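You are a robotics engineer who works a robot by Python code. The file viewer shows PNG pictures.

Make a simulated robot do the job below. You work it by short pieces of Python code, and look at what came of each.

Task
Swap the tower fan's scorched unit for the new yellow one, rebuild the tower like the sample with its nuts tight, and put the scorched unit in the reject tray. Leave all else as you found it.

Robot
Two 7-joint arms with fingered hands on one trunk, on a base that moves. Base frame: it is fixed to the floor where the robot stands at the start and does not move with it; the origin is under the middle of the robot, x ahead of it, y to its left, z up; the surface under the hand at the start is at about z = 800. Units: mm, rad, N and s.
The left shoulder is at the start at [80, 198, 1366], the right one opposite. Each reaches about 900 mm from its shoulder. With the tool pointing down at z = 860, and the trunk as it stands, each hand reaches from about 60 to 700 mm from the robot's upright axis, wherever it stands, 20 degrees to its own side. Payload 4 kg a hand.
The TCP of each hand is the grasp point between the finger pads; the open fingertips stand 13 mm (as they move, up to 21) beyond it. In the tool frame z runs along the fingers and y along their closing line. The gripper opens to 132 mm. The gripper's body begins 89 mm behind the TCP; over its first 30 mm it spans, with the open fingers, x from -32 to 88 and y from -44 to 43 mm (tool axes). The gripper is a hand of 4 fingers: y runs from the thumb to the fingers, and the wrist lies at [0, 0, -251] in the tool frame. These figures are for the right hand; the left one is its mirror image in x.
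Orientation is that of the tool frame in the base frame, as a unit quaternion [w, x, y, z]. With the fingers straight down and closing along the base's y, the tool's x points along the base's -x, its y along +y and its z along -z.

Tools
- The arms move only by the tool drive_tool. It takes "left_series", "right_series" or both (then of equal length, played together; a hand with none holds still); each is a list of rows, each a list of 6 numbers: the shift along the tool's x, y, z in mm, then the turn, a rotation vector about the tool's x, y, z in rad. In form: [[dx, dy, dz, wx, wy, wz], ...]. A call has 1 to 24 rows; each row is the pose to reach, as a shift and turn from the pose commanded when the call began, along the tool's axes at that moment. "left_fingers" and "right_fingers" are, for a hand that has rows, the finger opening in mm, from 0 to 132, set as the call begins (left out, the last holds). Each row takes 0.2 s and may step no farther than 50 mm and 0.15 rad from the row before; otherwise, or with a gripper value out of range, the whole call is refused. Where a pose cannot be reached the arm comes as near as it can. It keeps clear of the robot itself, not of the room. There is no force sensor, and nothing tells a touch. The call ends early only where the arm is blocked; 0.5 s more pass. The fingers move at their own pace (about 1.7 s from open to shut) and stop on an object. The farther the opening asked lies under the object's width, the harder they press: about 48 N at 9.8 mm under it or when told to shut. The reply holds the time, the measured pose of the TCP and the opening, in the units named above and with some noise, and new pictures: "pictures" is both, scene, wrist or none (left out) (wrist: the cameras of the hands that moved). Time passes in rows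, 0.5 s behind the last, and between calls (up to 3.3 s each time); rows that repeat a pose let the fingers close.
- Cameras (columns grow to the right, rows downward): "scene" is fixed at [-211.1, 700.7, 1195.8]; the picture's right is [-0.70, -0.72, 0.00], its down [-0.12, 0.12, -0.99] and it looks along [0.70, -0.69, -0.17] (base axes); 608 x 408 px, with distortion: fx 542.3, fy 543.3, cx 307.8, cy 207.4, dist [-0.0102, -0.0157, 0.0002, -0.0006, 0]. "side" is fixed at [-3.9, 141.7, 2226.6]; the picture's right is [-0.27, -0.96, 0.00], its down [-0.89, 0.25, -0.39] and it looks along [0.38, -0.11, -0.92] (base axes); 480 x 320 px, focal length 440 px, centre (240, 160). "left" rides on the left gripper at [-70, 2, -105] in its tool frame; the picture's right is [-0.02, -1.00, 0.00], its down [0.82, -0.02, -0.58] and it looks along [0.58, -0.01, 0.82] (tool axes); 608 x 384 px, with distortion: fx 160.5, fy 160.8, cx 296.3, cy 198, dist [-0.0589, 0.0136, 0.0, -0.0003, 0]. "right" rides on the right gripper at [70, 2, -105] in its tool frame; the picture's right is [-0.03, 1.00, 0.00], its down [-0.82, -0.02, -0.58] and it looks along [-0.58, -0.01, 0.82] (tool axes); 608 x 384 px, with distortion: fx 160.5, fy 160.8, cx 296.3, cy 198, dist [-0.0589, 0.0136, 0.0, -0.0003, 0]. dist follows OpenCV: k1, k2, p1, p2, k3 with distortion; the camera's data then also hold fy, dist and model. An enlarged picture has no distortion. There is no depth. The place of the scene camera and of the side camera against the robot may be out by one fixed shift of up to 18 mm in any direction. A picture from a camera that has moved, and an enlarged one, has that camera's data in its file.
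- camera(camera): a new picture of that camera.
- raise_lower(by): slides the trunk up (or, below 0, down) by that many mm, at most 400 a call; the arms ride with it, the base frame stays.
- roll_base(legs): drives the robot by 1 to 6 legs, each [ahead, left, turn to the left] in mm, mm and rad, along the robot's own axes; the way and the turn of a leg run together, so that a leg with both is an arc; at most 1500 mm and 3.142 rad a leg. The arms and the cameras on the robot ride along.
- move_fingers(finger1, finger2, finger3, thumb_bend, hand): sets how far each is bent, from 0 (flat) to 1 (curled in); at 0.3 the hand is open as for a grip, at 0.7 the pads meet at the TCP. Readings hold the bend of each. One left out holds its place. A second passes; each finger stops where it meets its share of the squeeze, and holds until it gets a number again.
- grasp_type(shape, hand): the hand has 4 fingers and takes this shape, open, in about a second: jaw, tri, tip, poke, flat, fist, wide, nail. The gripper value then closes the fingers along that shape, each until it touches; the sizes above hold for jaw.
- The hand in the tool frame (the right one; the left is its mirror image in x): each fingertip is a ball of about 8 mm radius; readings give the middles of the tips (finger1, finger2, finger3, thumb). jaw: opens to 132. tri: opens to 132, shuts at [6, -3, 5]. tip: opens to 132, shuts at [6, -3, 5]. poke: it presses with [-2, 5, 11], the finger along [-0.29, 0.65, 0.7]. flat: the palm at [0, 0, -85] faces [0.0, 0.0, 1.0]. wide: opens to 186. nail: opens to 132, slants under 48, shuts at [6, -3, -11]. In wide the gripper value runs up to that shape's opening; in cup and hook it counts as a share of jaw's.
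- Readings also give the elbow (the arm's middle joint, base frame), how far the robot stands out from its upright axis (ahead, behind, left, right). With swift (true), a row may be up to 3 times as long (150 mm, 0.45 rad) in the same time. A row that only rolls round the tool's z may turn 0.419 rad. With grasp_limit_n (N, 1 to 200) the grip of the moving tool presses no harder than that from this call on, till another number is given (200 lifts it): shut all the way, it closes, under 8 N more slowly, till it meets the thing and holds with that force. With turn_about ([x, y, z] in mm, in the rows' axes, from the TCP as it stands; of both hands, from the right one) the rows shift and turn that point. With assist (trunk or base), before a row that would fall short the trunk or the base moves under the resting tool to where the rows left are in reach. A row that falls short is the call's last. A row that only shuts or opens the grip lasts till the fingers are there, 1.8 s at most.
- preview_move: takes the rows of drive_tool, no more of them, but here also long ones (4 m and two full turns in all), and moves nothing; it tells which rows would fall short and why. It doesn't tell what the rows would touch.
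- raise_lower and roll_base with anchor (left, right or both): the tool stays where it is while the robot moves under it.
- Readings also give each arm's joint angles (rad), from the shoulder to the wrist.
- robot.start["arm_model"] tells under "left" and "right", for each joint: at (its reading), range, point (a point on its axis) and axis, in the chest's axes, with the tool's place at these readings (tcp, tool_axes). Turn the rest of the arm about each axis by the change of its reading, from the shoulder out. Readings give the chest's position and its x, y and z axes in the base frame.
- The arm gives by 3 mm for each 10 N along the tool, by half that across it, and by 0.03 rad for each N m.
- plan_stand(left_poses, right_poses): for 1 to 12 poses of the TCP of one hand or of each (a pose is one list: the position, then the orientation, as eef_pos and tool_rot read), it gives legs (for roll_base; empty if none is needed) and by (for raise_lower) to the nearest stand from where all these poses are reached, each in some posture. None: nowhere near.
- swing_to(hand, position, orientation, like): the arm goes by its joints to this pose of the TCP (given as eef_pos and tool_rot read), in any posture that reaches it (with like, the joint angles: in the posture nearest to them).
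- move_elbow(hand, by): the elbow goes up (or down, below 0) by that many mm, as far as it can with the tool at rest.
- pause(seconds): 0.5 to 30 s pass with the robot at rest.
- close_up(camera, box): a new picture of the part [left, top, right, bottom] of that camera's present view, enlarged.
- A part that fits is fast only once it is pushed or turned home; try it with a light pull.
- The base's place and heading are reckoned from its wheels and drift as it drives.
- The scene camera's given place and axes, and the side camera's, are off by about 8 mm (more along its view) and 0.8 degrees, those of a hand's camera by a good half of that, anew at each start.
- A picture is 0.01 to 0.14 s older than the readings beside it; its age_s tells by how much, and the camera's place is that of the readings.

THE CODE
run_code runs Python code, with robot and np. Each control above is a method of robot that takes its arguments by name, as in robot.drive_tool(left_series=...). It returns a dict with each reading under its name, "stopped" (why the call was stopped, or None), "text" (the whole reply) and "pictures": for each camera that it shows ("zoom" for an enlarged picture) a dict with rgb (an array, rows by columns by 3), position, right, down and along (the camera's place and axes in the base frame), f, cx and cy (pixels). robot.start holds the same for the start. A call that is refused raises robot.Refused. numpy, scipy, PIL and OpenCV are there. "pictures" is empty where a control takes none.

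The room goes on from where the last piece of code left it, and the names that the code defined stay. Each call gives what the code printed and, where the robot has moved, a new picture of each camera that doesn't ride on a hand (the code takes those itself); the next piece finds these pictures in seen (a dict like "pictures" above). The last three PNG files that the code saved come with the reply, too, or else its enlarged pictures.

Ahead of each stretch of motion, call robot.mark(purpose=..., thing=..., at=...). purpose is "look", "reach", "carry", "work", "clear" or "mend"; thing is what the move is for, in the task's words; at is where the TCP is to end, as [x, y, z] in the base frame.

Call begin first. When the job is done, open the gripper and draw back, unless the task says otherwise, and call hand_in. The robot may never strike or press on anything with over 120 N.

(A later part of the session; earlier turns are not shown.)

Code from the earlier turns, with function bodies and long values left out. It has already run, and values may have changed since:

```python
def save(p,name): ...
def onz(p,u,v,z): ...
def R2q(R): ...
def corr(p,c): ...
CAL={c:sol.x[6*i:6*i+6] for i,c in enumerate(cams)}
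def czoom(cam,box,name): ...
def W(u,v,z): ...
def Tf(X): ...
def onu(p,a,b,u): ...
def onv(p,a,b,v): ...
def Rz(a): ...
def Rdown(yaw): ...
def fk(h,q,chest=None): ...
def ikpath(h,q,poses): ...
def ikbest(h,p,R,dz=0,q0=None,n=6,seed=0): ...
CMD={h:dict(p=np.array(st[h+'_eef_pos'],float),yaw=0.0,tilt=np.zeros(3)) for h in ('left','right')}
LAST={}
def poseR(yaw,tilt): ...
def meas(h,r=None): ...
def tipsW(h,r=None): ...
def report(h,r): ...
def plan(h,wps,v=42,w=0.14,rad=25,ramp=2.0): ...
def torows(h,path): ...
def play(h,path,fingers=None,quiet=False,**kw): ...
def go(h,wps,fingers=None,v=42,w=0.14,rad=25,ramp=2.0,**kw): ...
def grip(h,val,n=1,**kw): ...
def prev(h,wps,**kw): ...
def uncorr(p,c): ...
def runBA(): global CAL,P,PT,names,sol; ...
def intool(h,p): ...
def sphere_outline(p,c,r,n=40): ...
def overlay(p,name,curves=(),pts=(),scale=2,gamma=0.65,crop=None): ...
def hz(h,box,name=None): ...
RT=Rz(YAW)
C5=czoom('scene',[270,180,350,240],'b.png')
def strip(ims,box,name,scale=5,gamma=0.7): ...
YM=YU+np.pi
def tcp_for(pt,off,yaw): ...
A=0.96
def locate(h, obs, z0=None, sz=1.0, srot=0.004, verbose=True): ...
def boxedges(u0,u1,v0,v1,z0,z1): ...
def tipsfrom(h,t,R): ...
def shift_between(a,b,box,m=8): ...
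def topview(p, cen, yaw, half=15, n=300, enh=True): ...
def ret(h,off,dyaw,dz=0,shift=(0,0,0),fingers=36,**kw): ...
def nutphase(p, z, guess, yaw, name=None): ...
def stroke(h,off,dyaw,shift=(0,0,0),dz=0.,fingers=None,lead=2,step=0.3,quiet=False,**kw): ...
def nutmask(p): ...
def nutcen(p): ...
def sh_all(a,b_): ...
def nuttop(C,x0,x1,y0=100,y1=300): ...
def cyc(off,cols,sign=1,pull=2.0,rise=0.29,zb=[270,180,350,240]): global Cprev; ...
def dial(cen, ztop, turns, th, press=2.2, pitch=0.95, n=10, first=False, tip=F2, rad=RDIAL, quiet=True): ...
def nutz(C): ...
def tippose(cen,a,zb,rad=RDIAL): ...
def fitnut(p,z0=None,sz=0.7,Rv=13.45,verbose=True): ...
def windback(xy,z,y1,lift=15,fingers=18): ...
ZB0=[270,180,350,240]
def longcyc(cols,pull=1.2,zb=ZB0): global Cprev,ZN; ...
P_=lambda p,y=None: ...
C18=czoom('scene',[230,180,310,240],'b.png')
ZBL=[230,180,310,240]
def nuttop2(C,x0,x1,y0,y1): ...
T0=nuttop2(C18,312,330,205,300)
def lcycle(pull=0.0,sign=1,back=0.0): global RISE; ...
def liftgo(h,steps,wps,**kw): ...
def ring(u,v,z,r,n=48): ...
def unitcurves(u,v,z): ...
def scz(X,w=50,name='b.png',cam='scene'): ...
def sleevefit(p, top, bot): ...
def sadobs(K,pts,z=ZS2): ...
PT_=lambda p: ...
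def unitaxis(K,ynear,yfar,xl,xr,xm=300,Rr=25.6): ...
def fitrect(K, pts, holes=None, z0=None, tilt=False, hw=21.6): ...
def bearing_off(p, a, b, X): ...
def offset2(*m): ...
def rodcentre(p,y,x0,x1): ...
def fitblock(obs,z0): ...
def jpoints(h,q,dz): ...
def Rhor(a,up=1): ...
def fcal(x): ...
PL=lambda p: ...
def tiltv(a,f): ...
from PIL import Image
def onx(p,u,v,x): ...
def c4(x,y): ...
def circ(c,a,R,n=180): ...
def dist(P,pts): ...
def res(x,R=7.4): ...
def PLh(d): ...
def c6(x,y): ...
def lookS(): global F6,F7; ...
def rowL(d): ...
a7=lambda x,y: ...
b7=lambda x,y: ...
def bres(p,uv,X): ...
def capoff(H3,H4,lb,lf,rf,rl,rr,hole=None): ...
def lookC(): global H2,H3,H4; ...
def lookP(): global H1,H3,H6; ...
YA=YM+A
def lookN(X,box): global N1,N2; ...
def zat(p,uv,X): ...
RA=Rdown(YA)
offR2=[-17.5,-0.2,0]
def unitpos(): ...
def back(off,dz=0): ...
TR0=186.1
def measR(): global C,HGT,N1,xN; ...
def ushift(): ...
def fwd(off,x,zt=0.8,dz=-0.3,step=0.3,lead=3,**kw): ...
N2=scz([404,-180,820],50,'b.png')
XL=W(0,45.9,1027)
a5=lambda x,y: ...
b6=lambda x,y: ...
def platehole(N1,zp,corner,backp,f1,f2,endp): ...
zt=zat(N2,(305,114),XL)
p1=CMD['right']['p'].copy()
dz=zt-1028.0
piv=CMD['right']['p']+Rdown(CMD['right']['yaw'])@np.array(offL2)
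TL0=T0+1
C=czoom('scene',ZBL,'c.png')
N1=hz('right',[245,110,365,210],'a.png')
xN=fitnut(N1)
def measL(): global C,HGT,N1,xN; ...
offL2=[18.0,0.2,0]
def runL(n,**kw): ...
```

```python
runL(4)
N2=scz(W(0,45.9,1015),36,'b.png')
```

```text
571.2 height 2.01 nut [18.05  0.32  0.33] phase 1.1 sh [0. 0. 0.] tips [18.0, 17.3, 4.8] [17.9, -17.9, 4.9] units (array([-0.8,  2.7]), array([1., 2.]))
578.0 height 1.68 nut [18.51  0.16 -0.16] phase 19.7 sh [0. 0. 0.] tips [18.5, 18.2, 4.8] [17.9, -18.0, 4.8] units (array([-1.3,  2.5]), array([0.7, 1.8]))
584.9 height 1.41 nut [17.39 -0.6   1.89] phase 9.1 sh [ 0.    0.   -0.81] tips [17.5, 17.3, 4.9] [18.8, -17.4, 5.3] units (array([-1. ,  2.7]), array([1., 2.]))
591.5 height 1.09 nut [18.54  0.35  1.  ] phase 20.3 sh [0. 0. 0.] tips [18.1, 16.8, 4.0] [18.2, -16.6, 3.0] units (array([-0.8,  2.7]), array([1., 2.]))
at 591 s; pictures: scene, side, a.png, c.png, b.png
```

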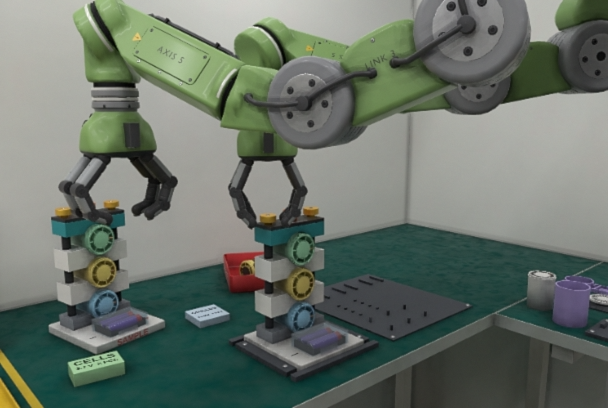

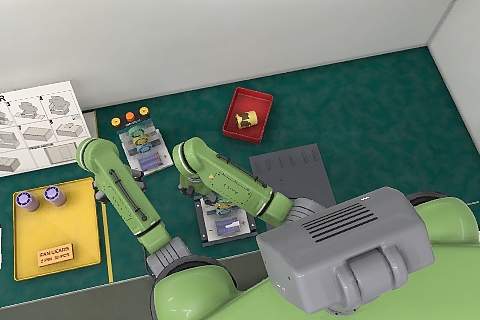

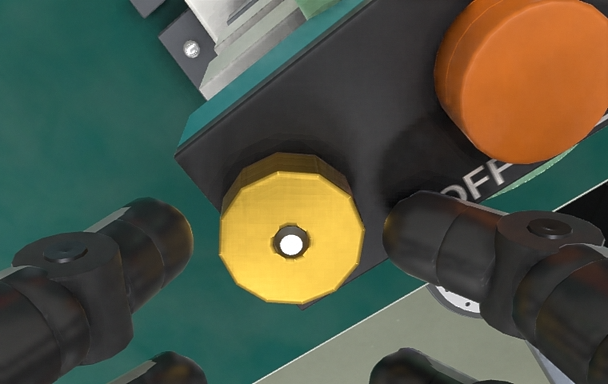

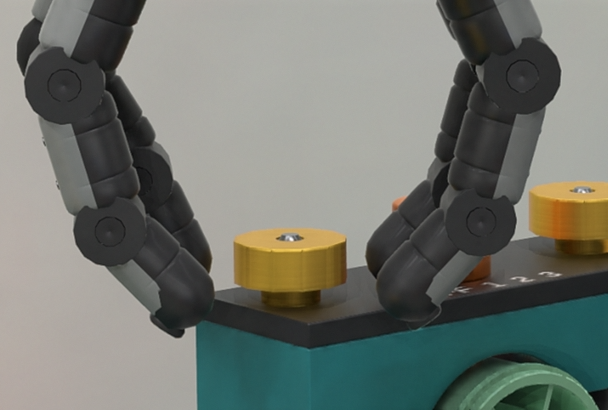

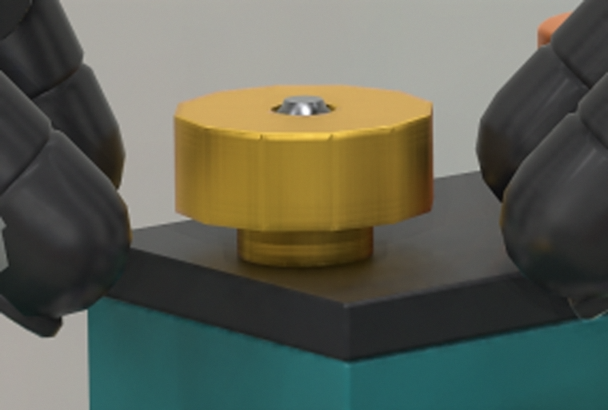

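```python
runL(3)
N2=scz(W(0,45.9,1015),36,'b.png')
```

```text
598.0 height 0.80 nut [18.53 -0.13  1.54] phase 13.6 sh [0. 0. 0.] tips [18.6, 18.2, 5.4] [17.5, -16.9, 4.5] units (array([0.5, 4. ]), array([1.5, 2.7]))
604.7 height 0.53 nut [17.86 -0.9   3.23] phase 26.9 sh [0. 0. 0.] tips [17.8, 17.2, 5.5] [17.6, -17.8, 5.1] units (array([0.7, 4.5]), array([1.8, 3. ]))
610.8 height 1.75 nut [26.03 -4.32  0.38] phase 27.1 sh [ 0.   -0.77  1.56] tips [17.8, 14.0, 3.9] [19.1, -16.1, 4.1] units (array([-8., -8.]), array([-8., -8.]))
at 612 s; pictures: scene, side, a.png, c.png, b.png
```

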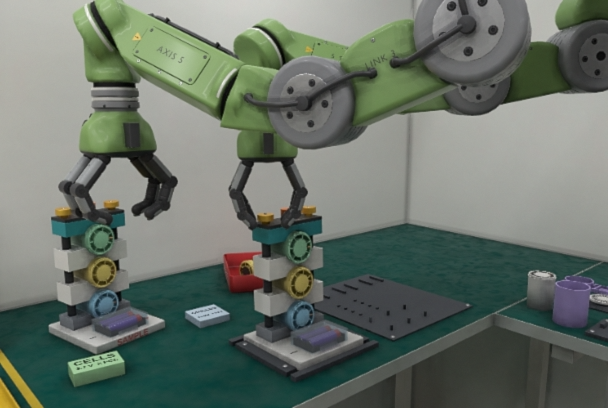

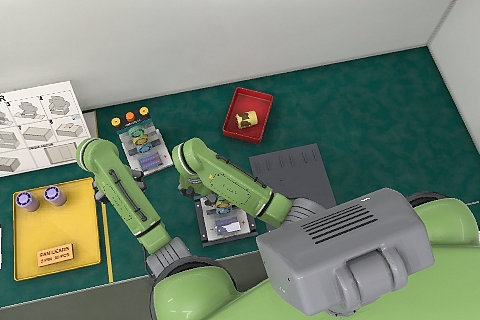

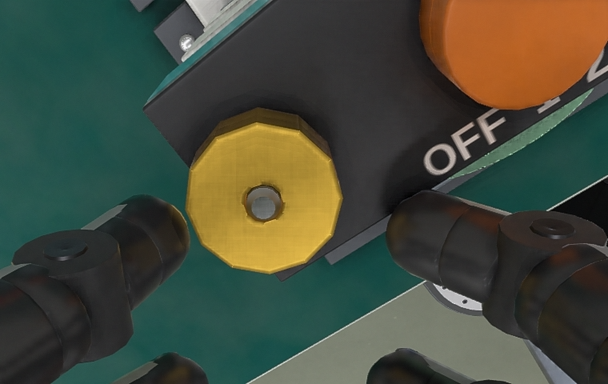

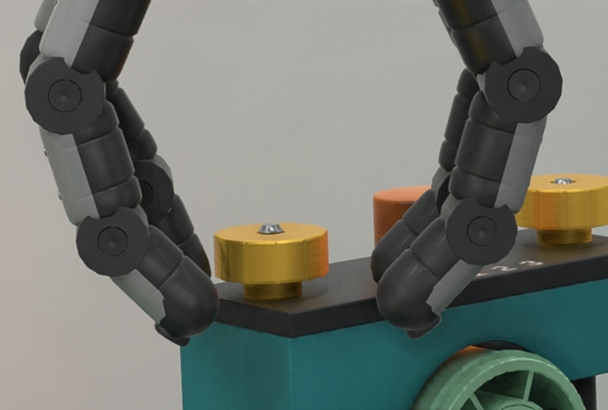

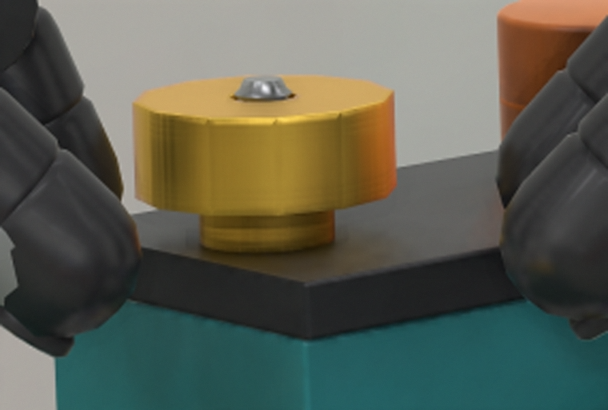

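```python
B1=czoom('scene',[220,295,380,402],'a.png')
B2=czoom('side',[180,180,280,247],'b.png')
B3=hz('right',[120,20,470,240],'c.png')
print(LAST['r']['text'])
```

```text
clock: 610.8
left_eef_pos: [487.2, 360.7, 1039.9]
left_tool_rot: [0.0, 0.0, 1.0, 0.001]
left_grip_width: 47.2
left_shape: nail
left_bend: [0.6, 0.6, 0.6, 0.43]
left_fingertips: [[-18.2, 31.4, -10.6], [18.2, 30.3, -11.1], [18.1, -31.0, -10.8], [-18.2, -30.7, -10.9]]
left_joint angles: [0.377, -0.091, 1.052, 1.04, 1.115, -2.663, 2.309]
left_elbow: [212.2, 249.5, 1198.8]
right_eef_pos: [427.9, 149.8, 1024.2]
right_tool_rot: [0.002, 0.946, -0.324, -0.004]
right_grip_width: 36.0
right_shape: jaw
right_bend: [0.59, 0.6, 0.6, 0.59]
right_fingertips: [[17.3, 26.0, 4.5], [-17.4, 24.5, 4.7], [-17.1, -25.8, 4.7], [18.0, -25.7, 6.0]]
right_joint angles: [-0.78, 0.11, 1.044, 0.682, 2.283, 2.334, -0.991]
right_elbow: [211.8, -67.0, 1231.4]
right joints allow a turn about the tool's z of: [4.363, -2.094]
trunk travel left (down, up): [-840.0, 0.0]
robot x, y, heading: [0.3, -2.5, -0.0]
stands out: [581.0, 275.0, 437.0, 291.0]
chest position: [1.7, 2.8, 1432.8]
chest axes: [[1.0, 0.0001, -0.0013], [-0.0001, 1.0, -0.0016], [0.0013, 0.0016, 1.0]]
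at 616 s; pictures: a.png, b.png, c.png
```

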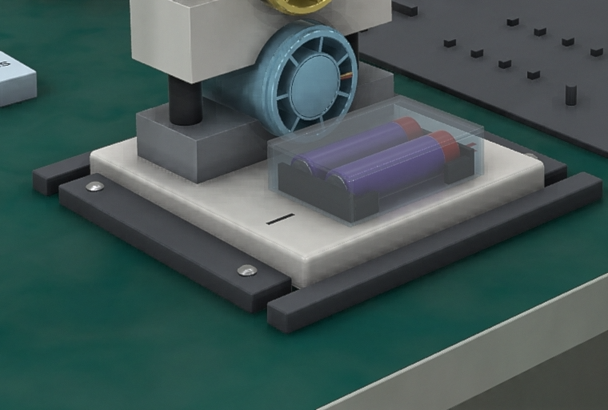

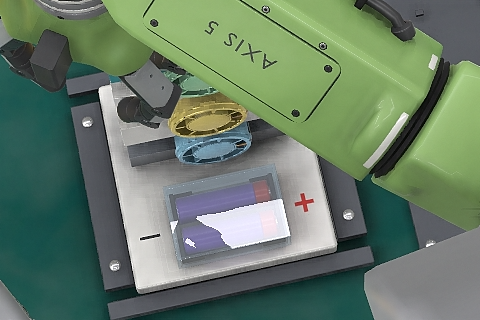

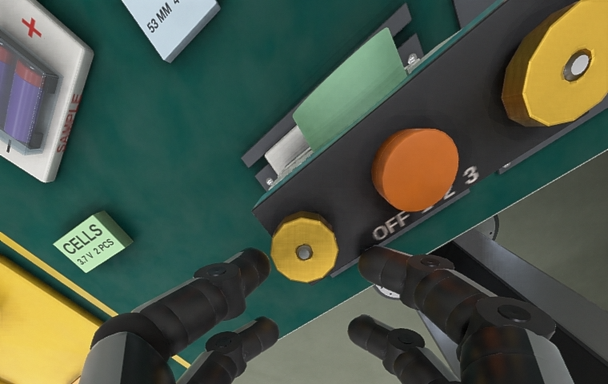

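```python
C2_=czoom('scene',ZBL,'c.png'); print('shift since',shift_between(C,C2_,(215,215,330,300)))
N6=hz('right',[245,110,365,210],'a.png'); x=fitnut(N6); print(xN)
print('base corners')
for nm,uv in (('front-left top',(299,258)),('front-right top',(545,166)),('back-left top',(91,153))):
    print(nm,Tf(onz(B1,*uv,812)))
B0=corr(robot.start['pictures']['scene'],CAL['S'])
Image.fromarray(B0['rgb']).crop((220,295,380,402)).resize((960,642),Image.LANCZOS).save('b.png')
```

```text
shift since (array([2.17, 1.17]), 0.99)
nut top in tool [25.62 -3.79  0.43] phase 27.0 rms 0.07
[26.03 -4.32  0.38 -0.05]
base corners
front-left top [-93.68  61.78 812.  ]
front-right top [-98.9  -78.14 812.  ]
back-left top [ 46.23  65.04 812.  ]
at 619 s; pictures: c.png, a.png, b.png
```

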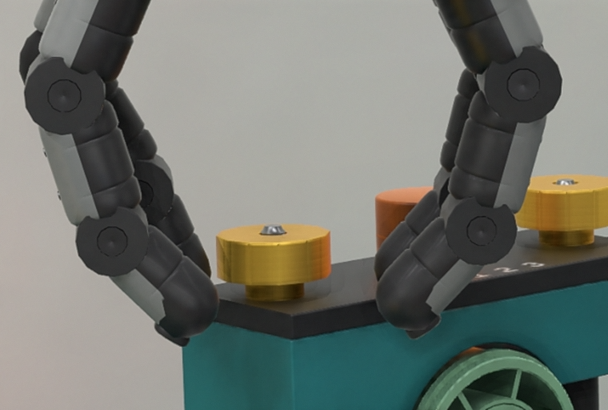

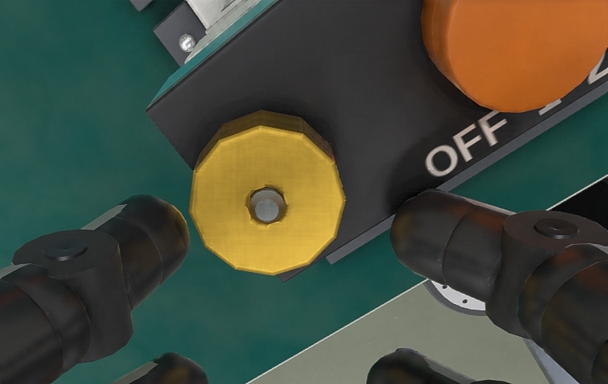

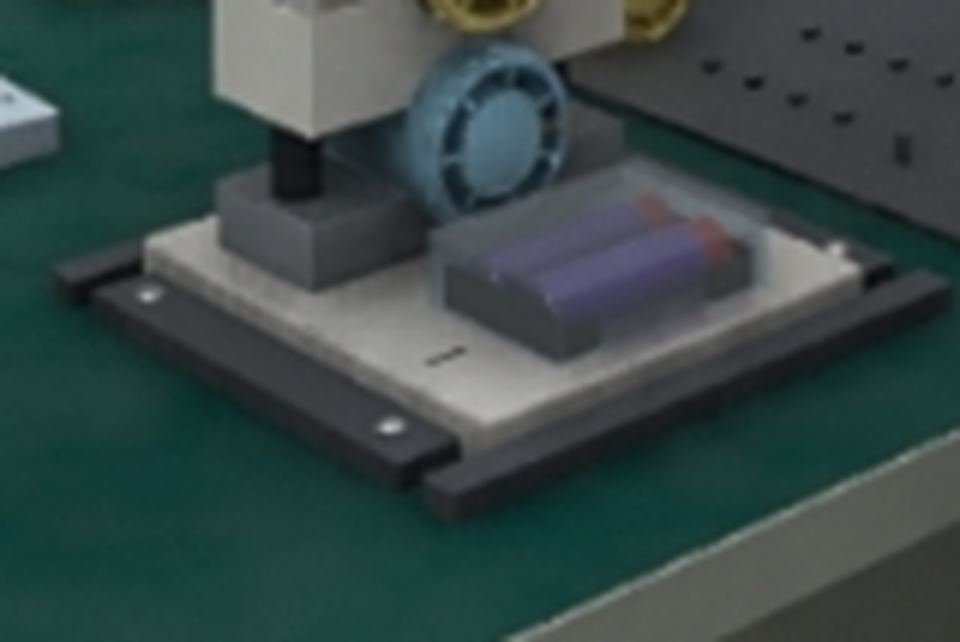

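```python
print(CMD['right'])
p1=CMD['right']['p'].copy()
robot.mark(purpose='mend',thing='tower fan',at=[float(x) for x in p1+RA@np.array([-5,2.5,0])])
r=play('right',[P_(p1+RA@np.array([-5*k,2.5*k,0]),YA) for k in (0.12,0.28,0.46,0.64,0.82,1.0)])
C2_=czoom('scene',ZBL,'c.png')
N6=hz('right',[245,110,365,210],'a.png'); x=fitnut(N6)
B1=czoom('scene',[220,295,380,402],'b.png')
```

```text
{'p': array([ 430.87,  149.06, 1022.77]), 'yaw': 2.476691119983072, 'tilt': array([0., 0., 0.])}
right t=620.6 stop=None pos [ 423.7  150.  1023.9] T[ -23.22   60.75 1023.9 ] err [-1.69 -0.18  1.13] roterr(mrad) [-1.17  8.87  4.96] yaw 2.48 grip 35.9 q [-0.79  0.09  1.05  0.69  2.28  2.34 -0.99] chest z 1432.7
   tips [[17.7, 27.1, 5.0], [-17.4, 24.5, 4.7], [-17.1, -25.8, 4.7], [18.0, -25.7, 6.0]] bend [0.58, 0.6, 0.6, 0.59]
nut top in tool [26.46 -2.97  0.  ] phase 26.7 rms 0.06
at 621 s; pictures: scene, side, c.png, a.png, b.png
```

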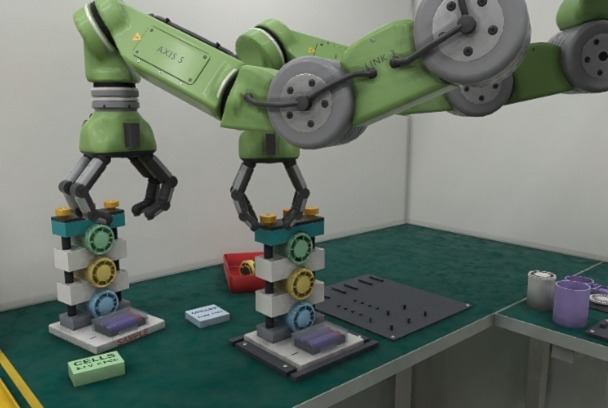

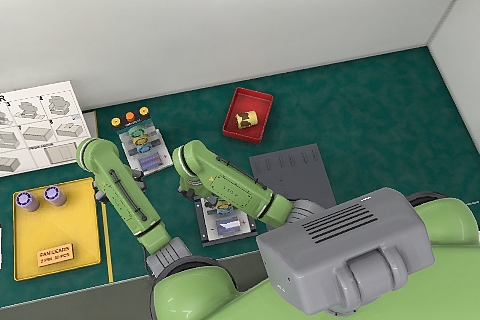

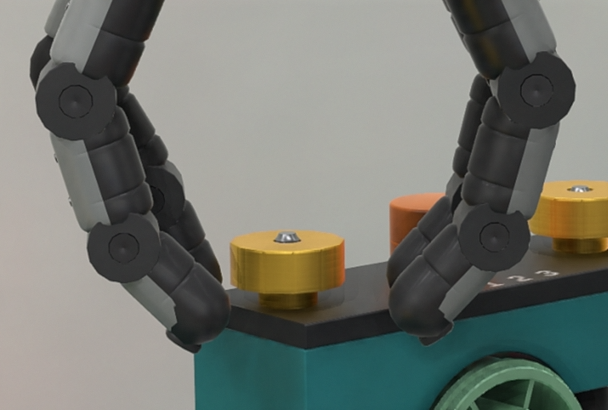

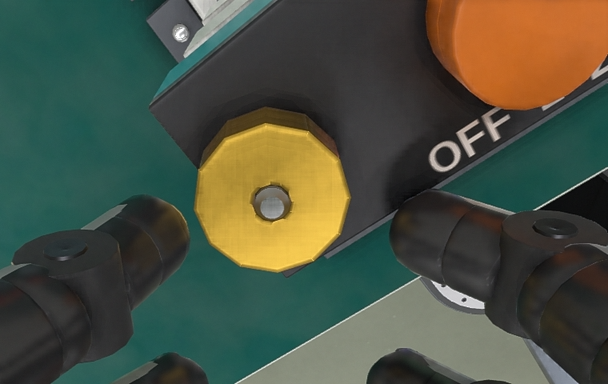

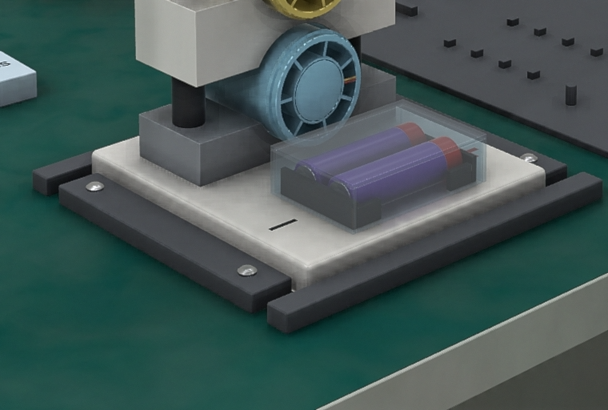

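```python
p1=CMD['right']['p'].copy()
r=play('right',[P_(p1+RA@np.array(k),YA) for k in ([-0.8,0.3,0],[-1.6,0.6,-0.4],[-1.8,0.7,-1.4],[-1.8,0.7,-2.8])])
C2_=czoom('scene',ZBL,'c.png')
N6=hz('right',[245,110,365,210],'a.png'); x=fitnut(N6)
B1=czoom('scene',[220,295,380,402],'b.png')
print(ushift(), (T0-nuttop2(C2_,312,330,205,300))/4.1)
save(C2_,'c.png'); save(N6,'a.png'); save(B1,'b.png')
```

```text
right t=622.6 stop=None pos [ 422.5  150.1 1026.9] T[ -24.43   60.78 1026.9 ] err [-1.05 -0.64  1.33] roterr(mrad) [-5.02  3.85  0.52] yaw 2.48 grip 35.9 q [-0.79  0.09  1.06  0.69  2.27  2.35 -0.99] chest z 1433.1
   tips [[17.7, 26.0, 4.9], [-17.4, 24.5, 4.7], [-17.1, -25.8, 4.7], [18.0, -25.7, 6.0]] bend [0.59, 0.6, 0.6, 0.59]
nut top in tool [26.21 -2.48  4.15] phase 26.7 rms 0.07
(array([-8. , -4.2]), array([ 5.7, -0.8])) 0.7356386308420015
at 623 s; pictures: scene, side, c.png, a.png, b.png
```

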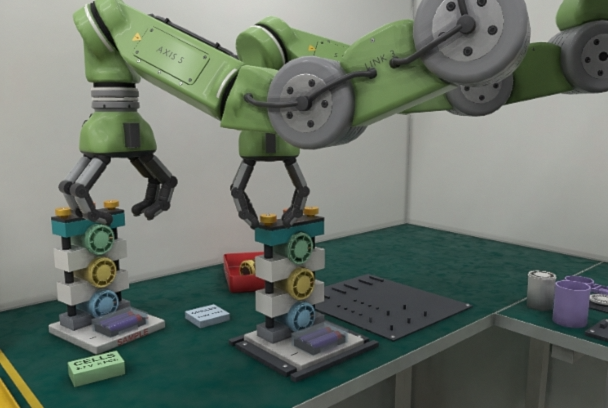

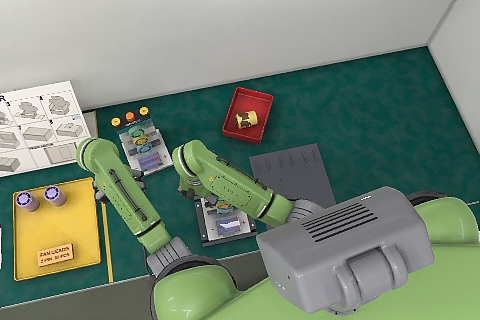

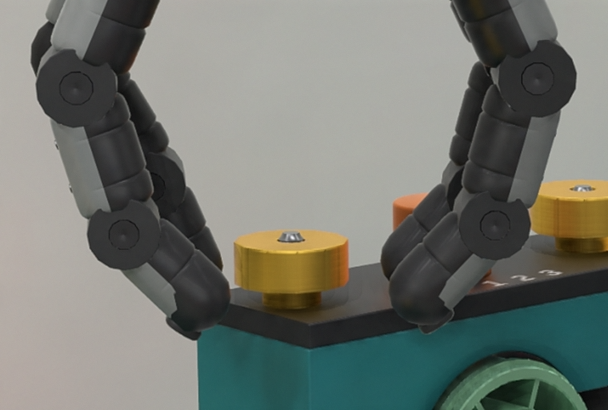

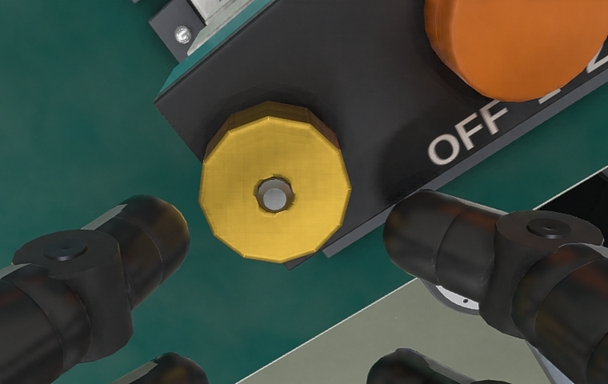

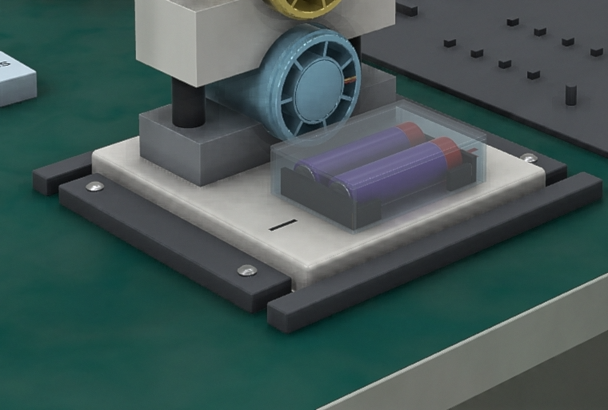

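```python
U1=scz(W(-32,0,967),40,'a.png'); U2=scz(W(-32,0,912),40,'b.png'); U3=scz(W(-32,0,857),40,'c.png')
```

```text
at 623 s; pictures: a.png, b.png, c.png
```

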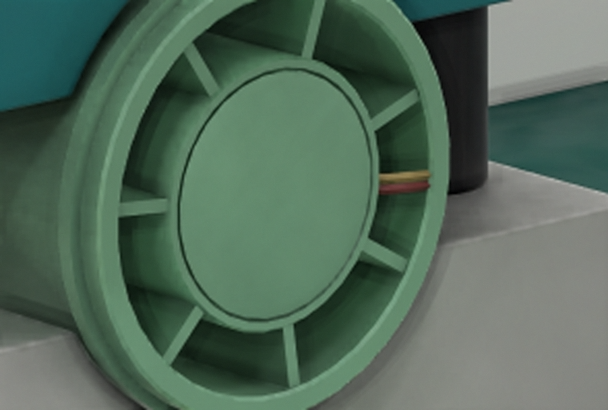

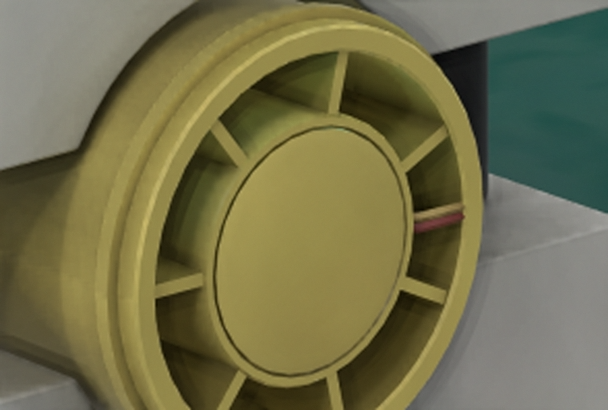

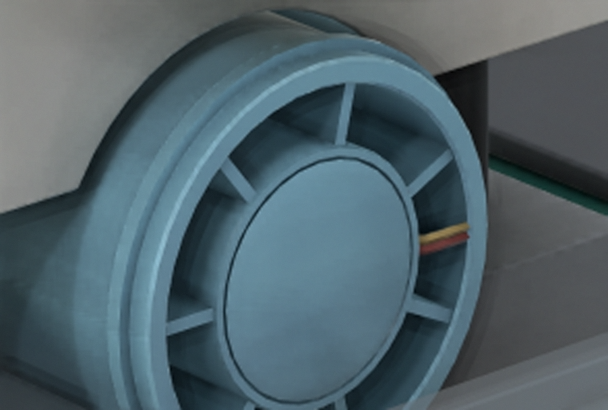

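```python
print('green',onv(U1,275,195,-1.1),'yellow',onv(U2,310,250,-1.1),'blue',onv(U3,319,280,-1.1))
Cn=czoom('scene',ZBL,'c.png')
def crop(p,b,k=8): return Image.fromarray(p['rgb']).crop(b).resize(((b[2]-b[0])*k,(b[3]-b[1])*k),Image.BICUBIC)
A_=crop(C18,(245,215,355,260)); B_=crop(Cn,(245,215,355,260))
im=Image.new('RGB',(A_.width,A_.height*2)); im.paste(A_,(0,0)); im.paste(B_,(0,A_.height)); im.save('a.png')
def tipy(p,x0,x1,y0,y1):
    g=p['rgb'][y0:y1,x0:x1].astype(float); return np.round(g.mean(1)).astype(int).tolist()
print(tipy(C18,289,294,226,246)); print(tipy(Cn,289,294,226,246))
save(C5,'b.png')
```

```text
green [-26.81  -1.1  966.72] yellow [-32.6   -1.1  907.25] blue [-34.14  -1.1  848.51]
[[169, 169, 162], [168, 169, 162], [168, 169, 162], [171, 171, 164], [164, 164, 159], [130, 130, 127], [116, 116, 113], [123, 124, 123], [152, 153, 154], [190, 191, 194], [214, 215, 218], [219, 220, 222], [207, 208, 210], [184, 185, 187], [147, 148, 150], [87, 87, 89], [58, 58, 58], [80, 77, 72], [106, 94, 76], [151, 128, 92]]
[[168, 168, 162], [169, 168, 160], [173, 168, 154], [182, 170, 147], [181, 167, 142], [165, 156, 138], [155, 153, 144], [149, 150, 147], [136, 138, 139], [150, 151, 154], [178, 178, 182], [194, 195, 198], [181, 181, 184], [142, 142, 144], [104, 103, 103], [73, 66, 57], [118, 100, 71], [189, 158, 107], [206, 170, 104], [201, 163, 92]]
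at 623 s; pictures: c.png, a.png, b.png
```

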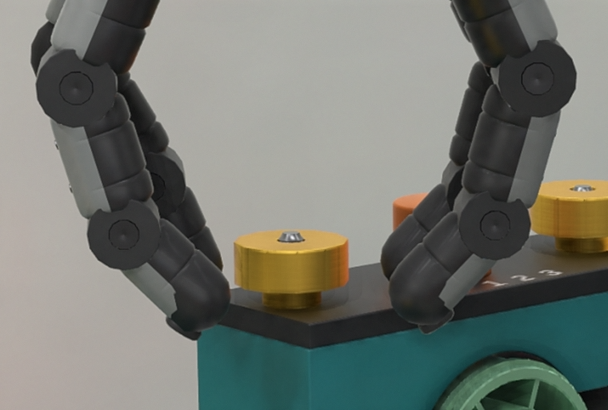

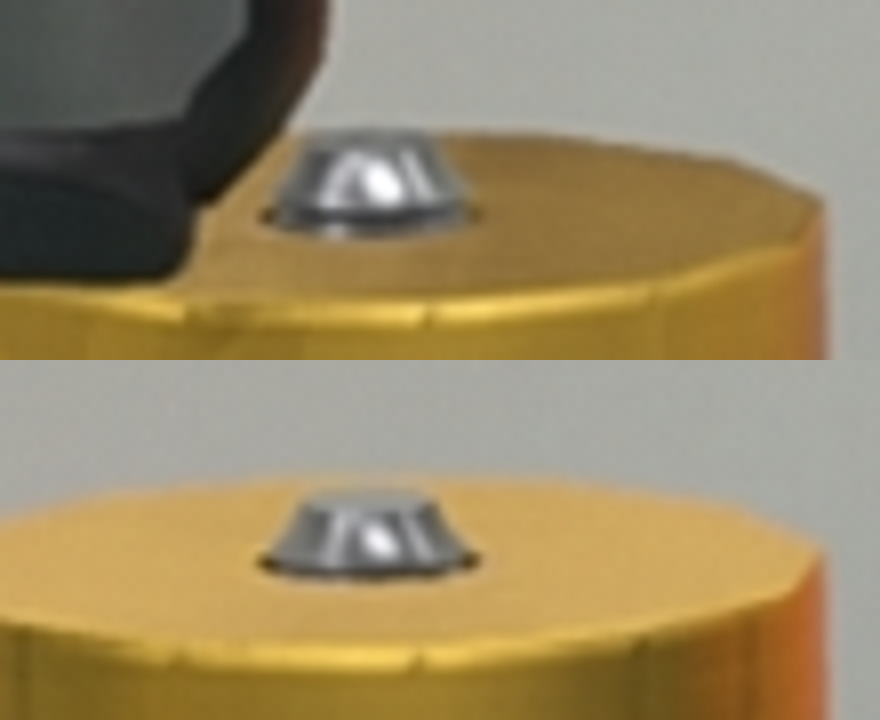

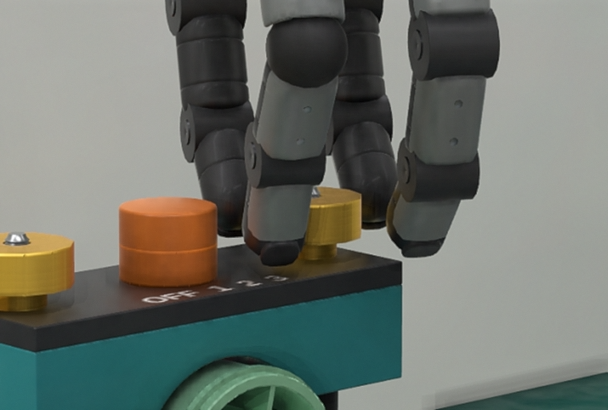

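```python
p1=CMD['right']['p'].copy()
tg=np.array([448.4,87.2,983.5])
robot.mark(purpose='mend',thing='green unit',at=[float(x) for x in tg])
w_=[(p1+[0,0,26],YA),(tg+[0,0,66],YM),(tg+[0,0,30],YM),(tg,YM)]
path=plan('right',w_,v=16,w=0.14,rad=14,ramp=2)
k=int(np.argmax(path[:,2]>1043)); print(len(path),k)
r=play('right',path[:k+1],quiet=True)
r=play('right',path[k+1:],fingers=82)
G29=hz('right',[205,60,395,260],'a.png')
G30=scz([444,88,980],110,'b.png')
```

```text
14 2
right t=626.1 stop=None pos [447.4  87.  985.2] T[  3.85  -0.88 985.2 ] err [-1.  -0.2  1.7] roterr(mrad) [-1.38  1.45  0.37] yaw 1.52 grip 79.4 q [-0.66  0.04  0.85  0.97  2.26  2.36 -0.17] chest z 1433.1
   tips [[18.1, 49.7, 4.7], [-16.9, 49.1, 4.9], [-18.6, -48.7, 5.1], [18.3, -49.1, 5.4]] bend [0.45, 0.45, 0.45, 0.47]
at 626 s; pictures: scene, side, a.png, b.png
```

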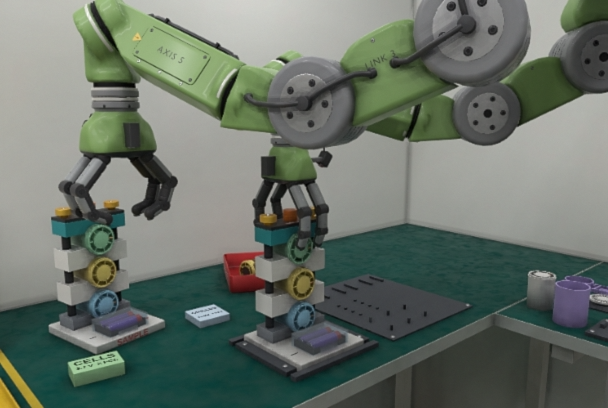

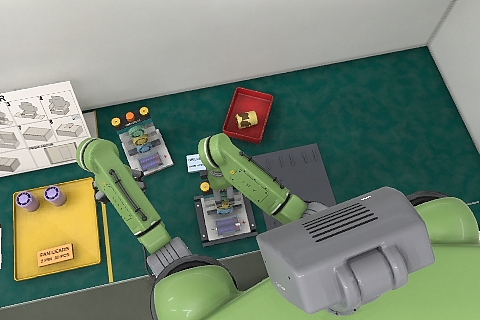

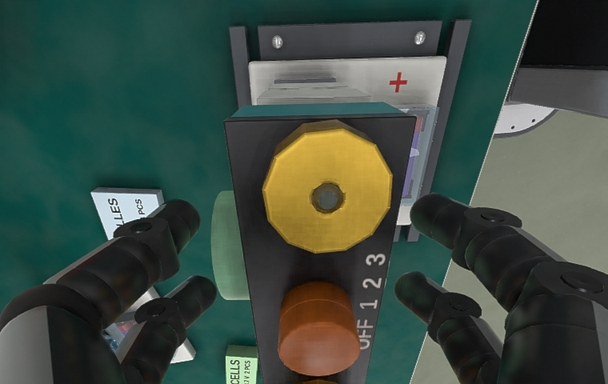

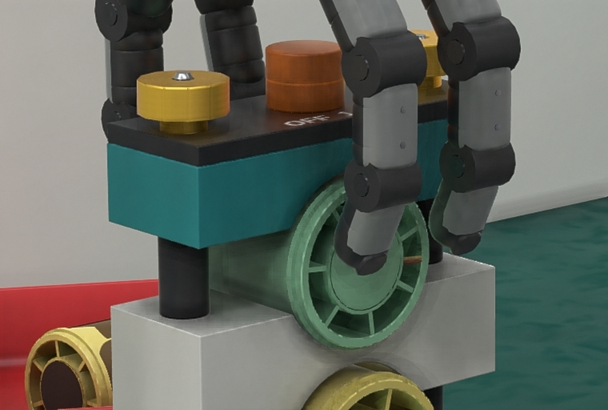

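```python
print(onz(G29,211,240,0))
GREF=scz(W(-32,0,950),70,'c.png')
p1=CMD['right']['p'].copy()
r=play('right',[P_(p1+RT@np.array([-k,0,0]),YM) for k in (1.5,3.5,5.5,7,8.5,9.5,10.5)])
U1=scz(W(-32,0,967),40,'a.png')
G33=scz(W(-32,0,950),70,'b.png')
print('saddle',shift_between(GREF,G33,(20,200,200,330)))
```

```text
[ 11.24 -36.67   0.  ]
right t=627.8 stop=None pos [436.8  88.5 984.6] T[ -6.82   0.05 984.6 ] err [-1.12  0.73  1.1 ] roterr(mrad) [-1.38  1.45  0.37] yaw 1.52 grip 79.7 q [-0.68  0.    0.86  0.99  2.25  2.37 -0.16] chest z 1433.1
   tips [[18.1, 49.7, 4.7], [-16.9, 49.1, 4.9], [-18.6, -48.7, 5.1], [18.3, -49.1, 5.4]] bend [0.45, 0.45, 0.45, 0.47]
saddle (array([ 0.33, -0.17]), 0.97)
at 628 s; pictures: scene, side, c.png, a.png, b.png
```

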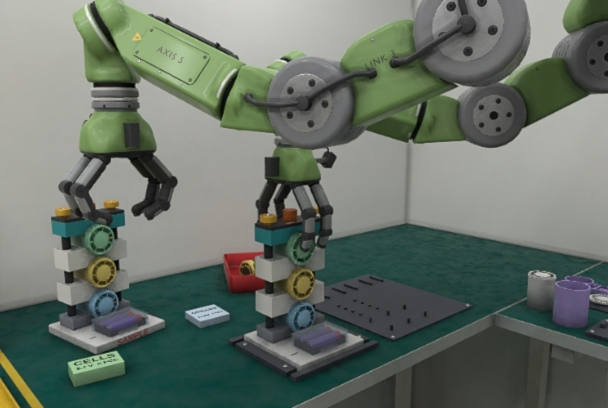

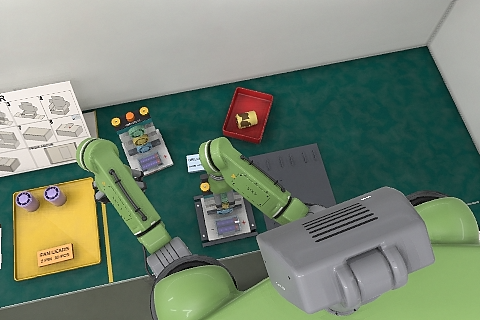

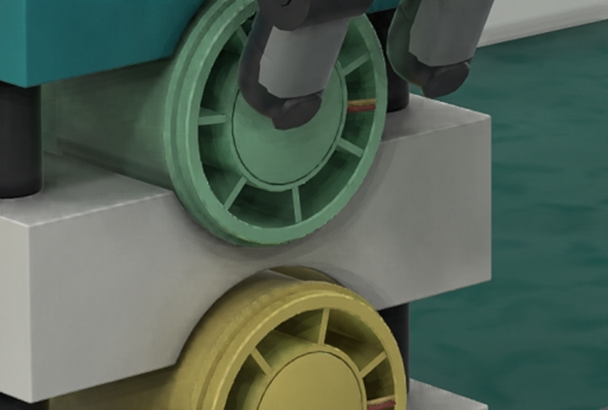

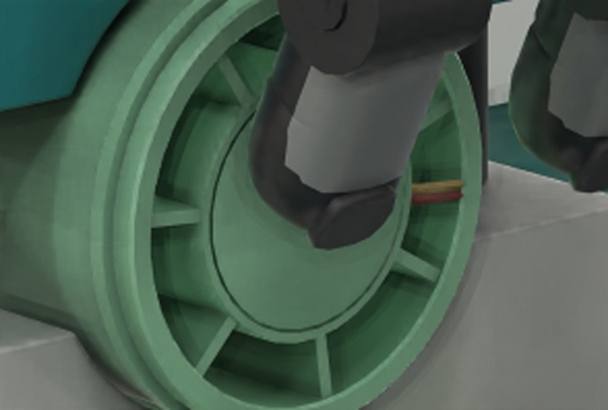

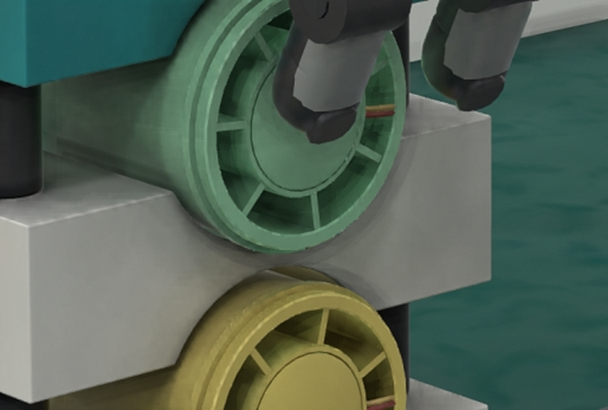

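```python
print(onv(U1,306,202,-1.1))
p1=CMD['right']['p'].copy()
r=play('right',[P_(p1+RT@np.array([-k,0,0]),YM) for k in (0.6,1.2)],quiet=True)
U1=scz(W(-32,0,967),40,'a.png')
p1=CMD['right']['p'].copy()
pivR=np.array([440.0,42.4,1025.8])
hv=tcp_for(pivR+[0,0,16],offR2,YA)
q=p1+RT@np.array([7,0,0])
robot.mark(purpose='clear',thing='green unit',at=[float(x) for x in q+[0,0,64]])
w_=[(q,YM),(q+[0,0,64],YM),(hv+[0,0,8],YA),(hv,YA)]
path=plan('right',w_,v=14,w=0.14,rad=8,ramp=2)
k=int(np.argmax(path[:,2]>1043)); print(len(path),k)
r=play('right',path[:k+1],quiet=True)
robot.mark(purpose='reach',thing='right nut',at=[float(x) for x in hv-[0,0,16]])
r=play('right',path[k+1:],fingers=36)
N1=hz('right',[265,165,340,235],'b.png'); xN=fitnut(N1)
U1=scz(W(-32,0,967),40,'a.png')
C=czoom('scene',ZB0,'c.png'); print('height',(TR0-nuttop(C,284,296))/3.85)
```

```text
[-31.9   -1.1  966.95]
14 5
right t=632.1 stop=None pos [ 452.9   31.2 1043.9] T[  12.36  -56.3  1043.9 ] err [-0.75 -0.25  2.1 ] roterr(mrad) [ 0.    0.   -1.37] yaw 2.48 grip 35.6 q [-0.55 -0.21  1.35  0.75  2.21  2.43 -1.29] chest z 1433.1
   tips [[18.5, 25.7, 5.2], [-18.1, 26.0, 5.4], [-17.5, -24.2, 5.2], [18.2, -26.3, 4.6]] bend [0.59, 0.59, 0.6, 0.59]
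nut top in tool [-16.89  -2.27  17.59] phase 4.6 rms 0.06
height 1.531422600388114
at 632 s; pictures: scene, side, b.png, a.png, c.png
```

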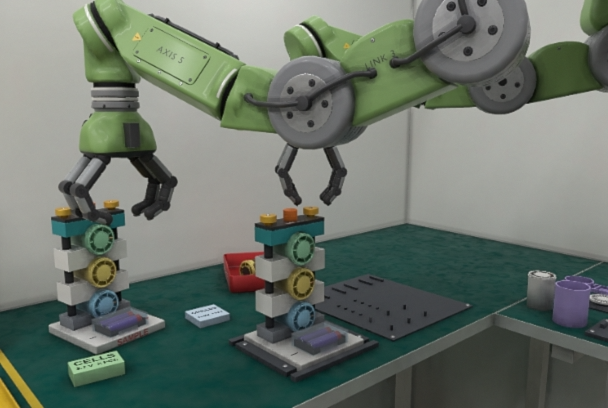

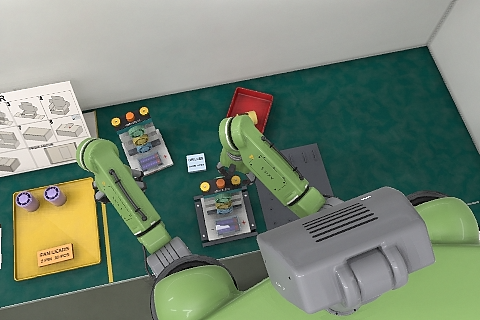

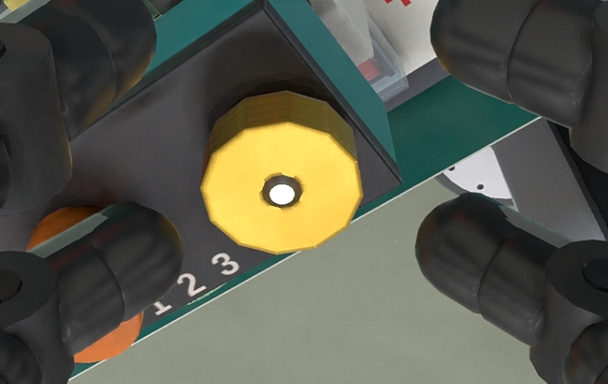

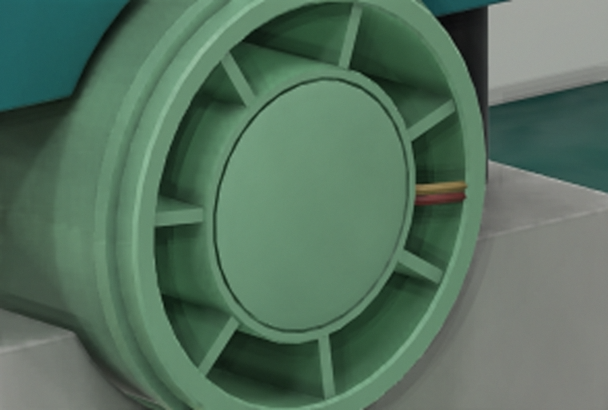

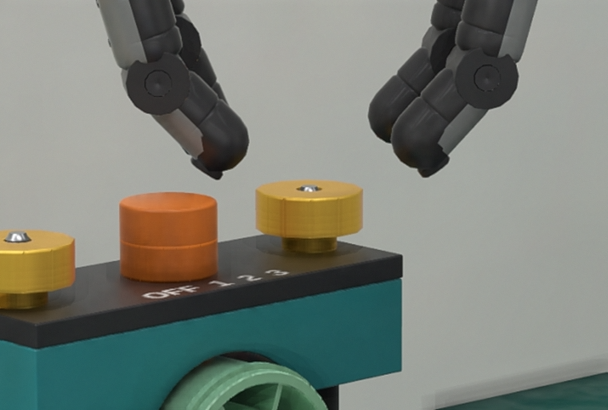

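```python
ZT=1026.0
p1=CMD['right']['p']+RA@np.array([0.3,-2.0,0]); p1[2]=ZT
r=go('right',[(p1,YA)],v=6)
UREF=unitpos()
measR(); print('height %.2f'%HGT,xN[:3],np.degrees(xN[3])%30)
robot.mark(purpose='work',thing='right nut',at=[float(x) for x in tcp_for(CMD['right']['p']+RA@np.array(offR2),offR2,YM-A)])
def fwd2(off,x,ang=2*A,step=0.26,lead=3,zt=None,**kw):
    sh=np.array([x[0]-off[0],x[1]-off[1],0]); sh=np.where(abs(sh)>0.8,np.clip(sh*0.7,-2,2),0); sh[2]=CMD['right']['p'][2]-(zt or ZT)
    r=stroke('right',off,-ang,shift=sh,dz=0,fingers=16,lead=lead,step=step,quiet=True,**kw); return r,sh
def back2(off,ang=2*A):
    return stroke('right',off,ang,dz=1.5,fingers=36,lead=2,step=0.3,quiet=True)
for i in range(2):
    r,sh=fwd2(offR2,xN); tips=r['right_fingertips']; e=meas('right',r)[0]-CMD['right']['p']
    N3=hz('right',[265,180,340,250],'b.png')
    r=back2(offR2); measR()
    print(r['clock'],'height %.2f'%HGT,'nut',xN[:3],'phase %.1f'%(np.degrees(xN[3])%30),'sh',sh,'tips',tips[1],tips[2],'err',e,'units',ushift())
save(N3,'b.png'); save(N1,'a.png'); save(C,'c.png')
```

```text
right t=633.4 stop=None pos [ 454.8   33.7 1027. ] T[  14.12  -53.7  1027.  ] err [-0.32  0.87  1.  ] roterr(mrad) [ 0.    0.   -1.37] yaw 2.48 grip 35.7 q [-0.55 -0.19  1.29  0.77  2.24  2.38 -1.25] chest z 1433.1
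   tips [[18.5, 25.7, 5.2], [-18.1, 26.0, 5.4], [-17.5, -24.2, 5.2], [18.2, -26.3, 4.6]] bend [0.59, 0.59, 0.6, 0.59]
height 1.54 [-16.7    0.41   1.04] 4.556118119136272
640.1 height 1.28 nut [-17.88   0.3    2.61] phase 11.2 sh [0.56 0.   0.  ] tips [-18.0, 17.7, 6.2] [-18.2, -18.4, 6.1] err [ 0.25 -0.47  0.7 ] units (array([0., 0.]), array([0., 0.]))
646.0 height 0.95 nut [-17.8   -0.37   2.23] phase 26.4 sh [0.  0.  1.5] tips [-17.8, 19.3, 5.4] [-18.9, -19.4, 7.7] err [-0.55  0.33  2.3 ] units (array([0.5, 0.7]), array([-0.2,  0.3]))
at 646 s; pictures: scene, side, b.png, a.png, c.png
```

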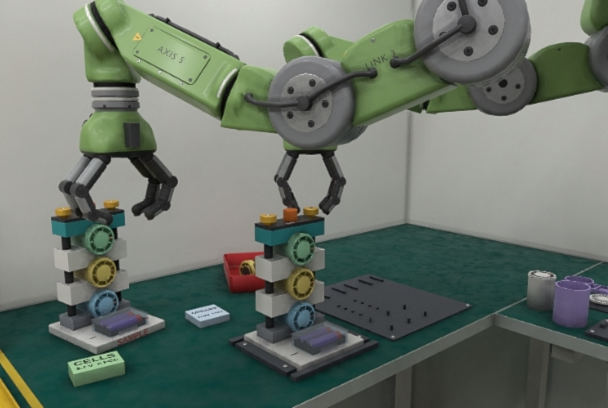

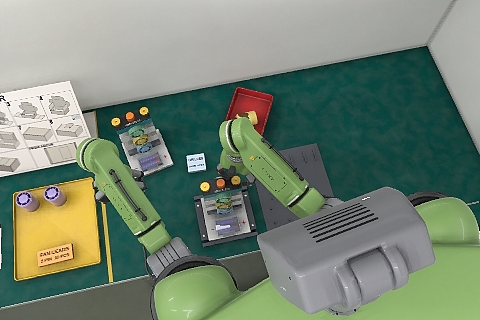

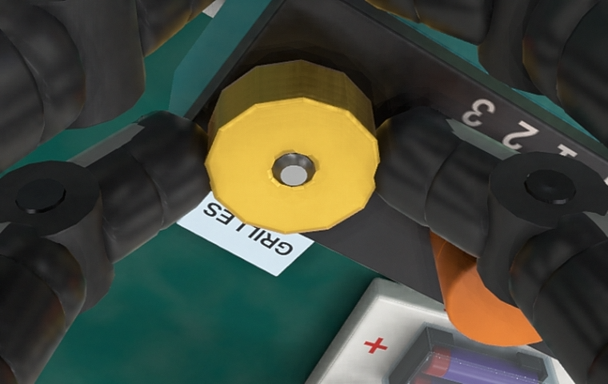

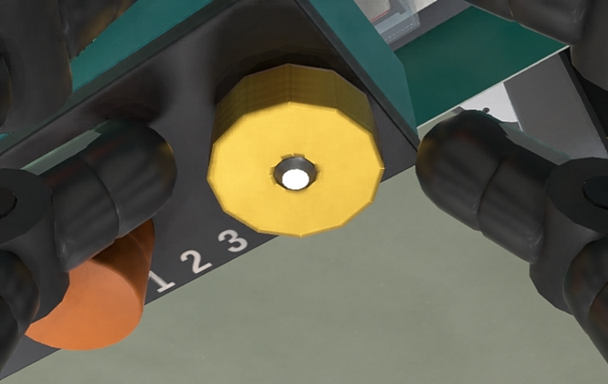

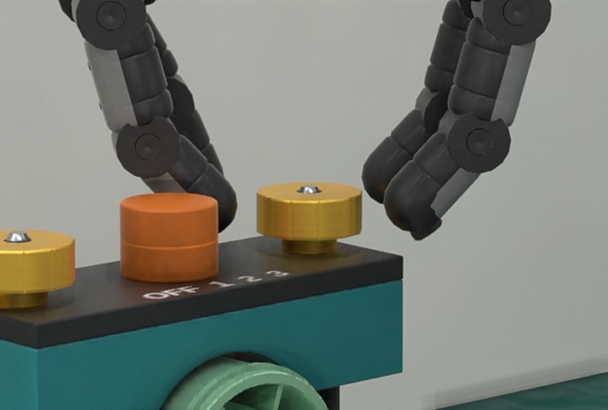

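```python
ZT=1025.5
def runR(n,**kw):
    global N3
    for i in range(n):
        h0=HGT
        r,sh=fwd2(offR2,xN,**kw); tips=r['right_fingertips']; e=meas('right',r)[0]-CMD['right']['p']
        N3=hz('right',[265,180,340,250],'b.png'); u1=ushift()
        r=back2(offR2,kw.get('ang',2*A)); measR(); u2=ushift()
        print(r['clock'],'height %.2f'%HGT,'nut',xN[:3],'phase %.1f'%(np.degrees(xN[3])%30),'sh',sh,'tips',tips[1],tips[2],'err',e,'units',u1,u2)
        if h0-HGT<0.18 or np.abs(np.r_[u1]).max()>4: break
    save(N3,'b.png'); save(N1,'a.png'); save(C,'c.png')
runR(2)
```

```text
652.0 height 0.70 nut [-17.93  -0.59   3.29] phase 23.9 sh [0. 0. 2.] tips [-18.0, 17.2, 6.5] [-18.4, -19.8, 6.3] err [-0.75  0.13  0.4 ] units (array([0.3, 1.2]), array([-0.5,  0.7])) (array([0.3, 1.2]), array([-0.5,  0.7]))
657.9 height 0.53 nut [-17.91  -0.07   3.34] phase 5.5 sh [0.  0.  1.5] tips [-18.5, 17.7, 6.2] [-18.5, -18.5, 5.5] err [0.25 0.13 1.2 ] units (array([0.3, 1.5]), array([-0.7,  1. ])) (array([0.3, 1.5]), array([-0.7,  1. ]))
at 658 s; pictures: scene, side, b.png, a.png, c.png
```

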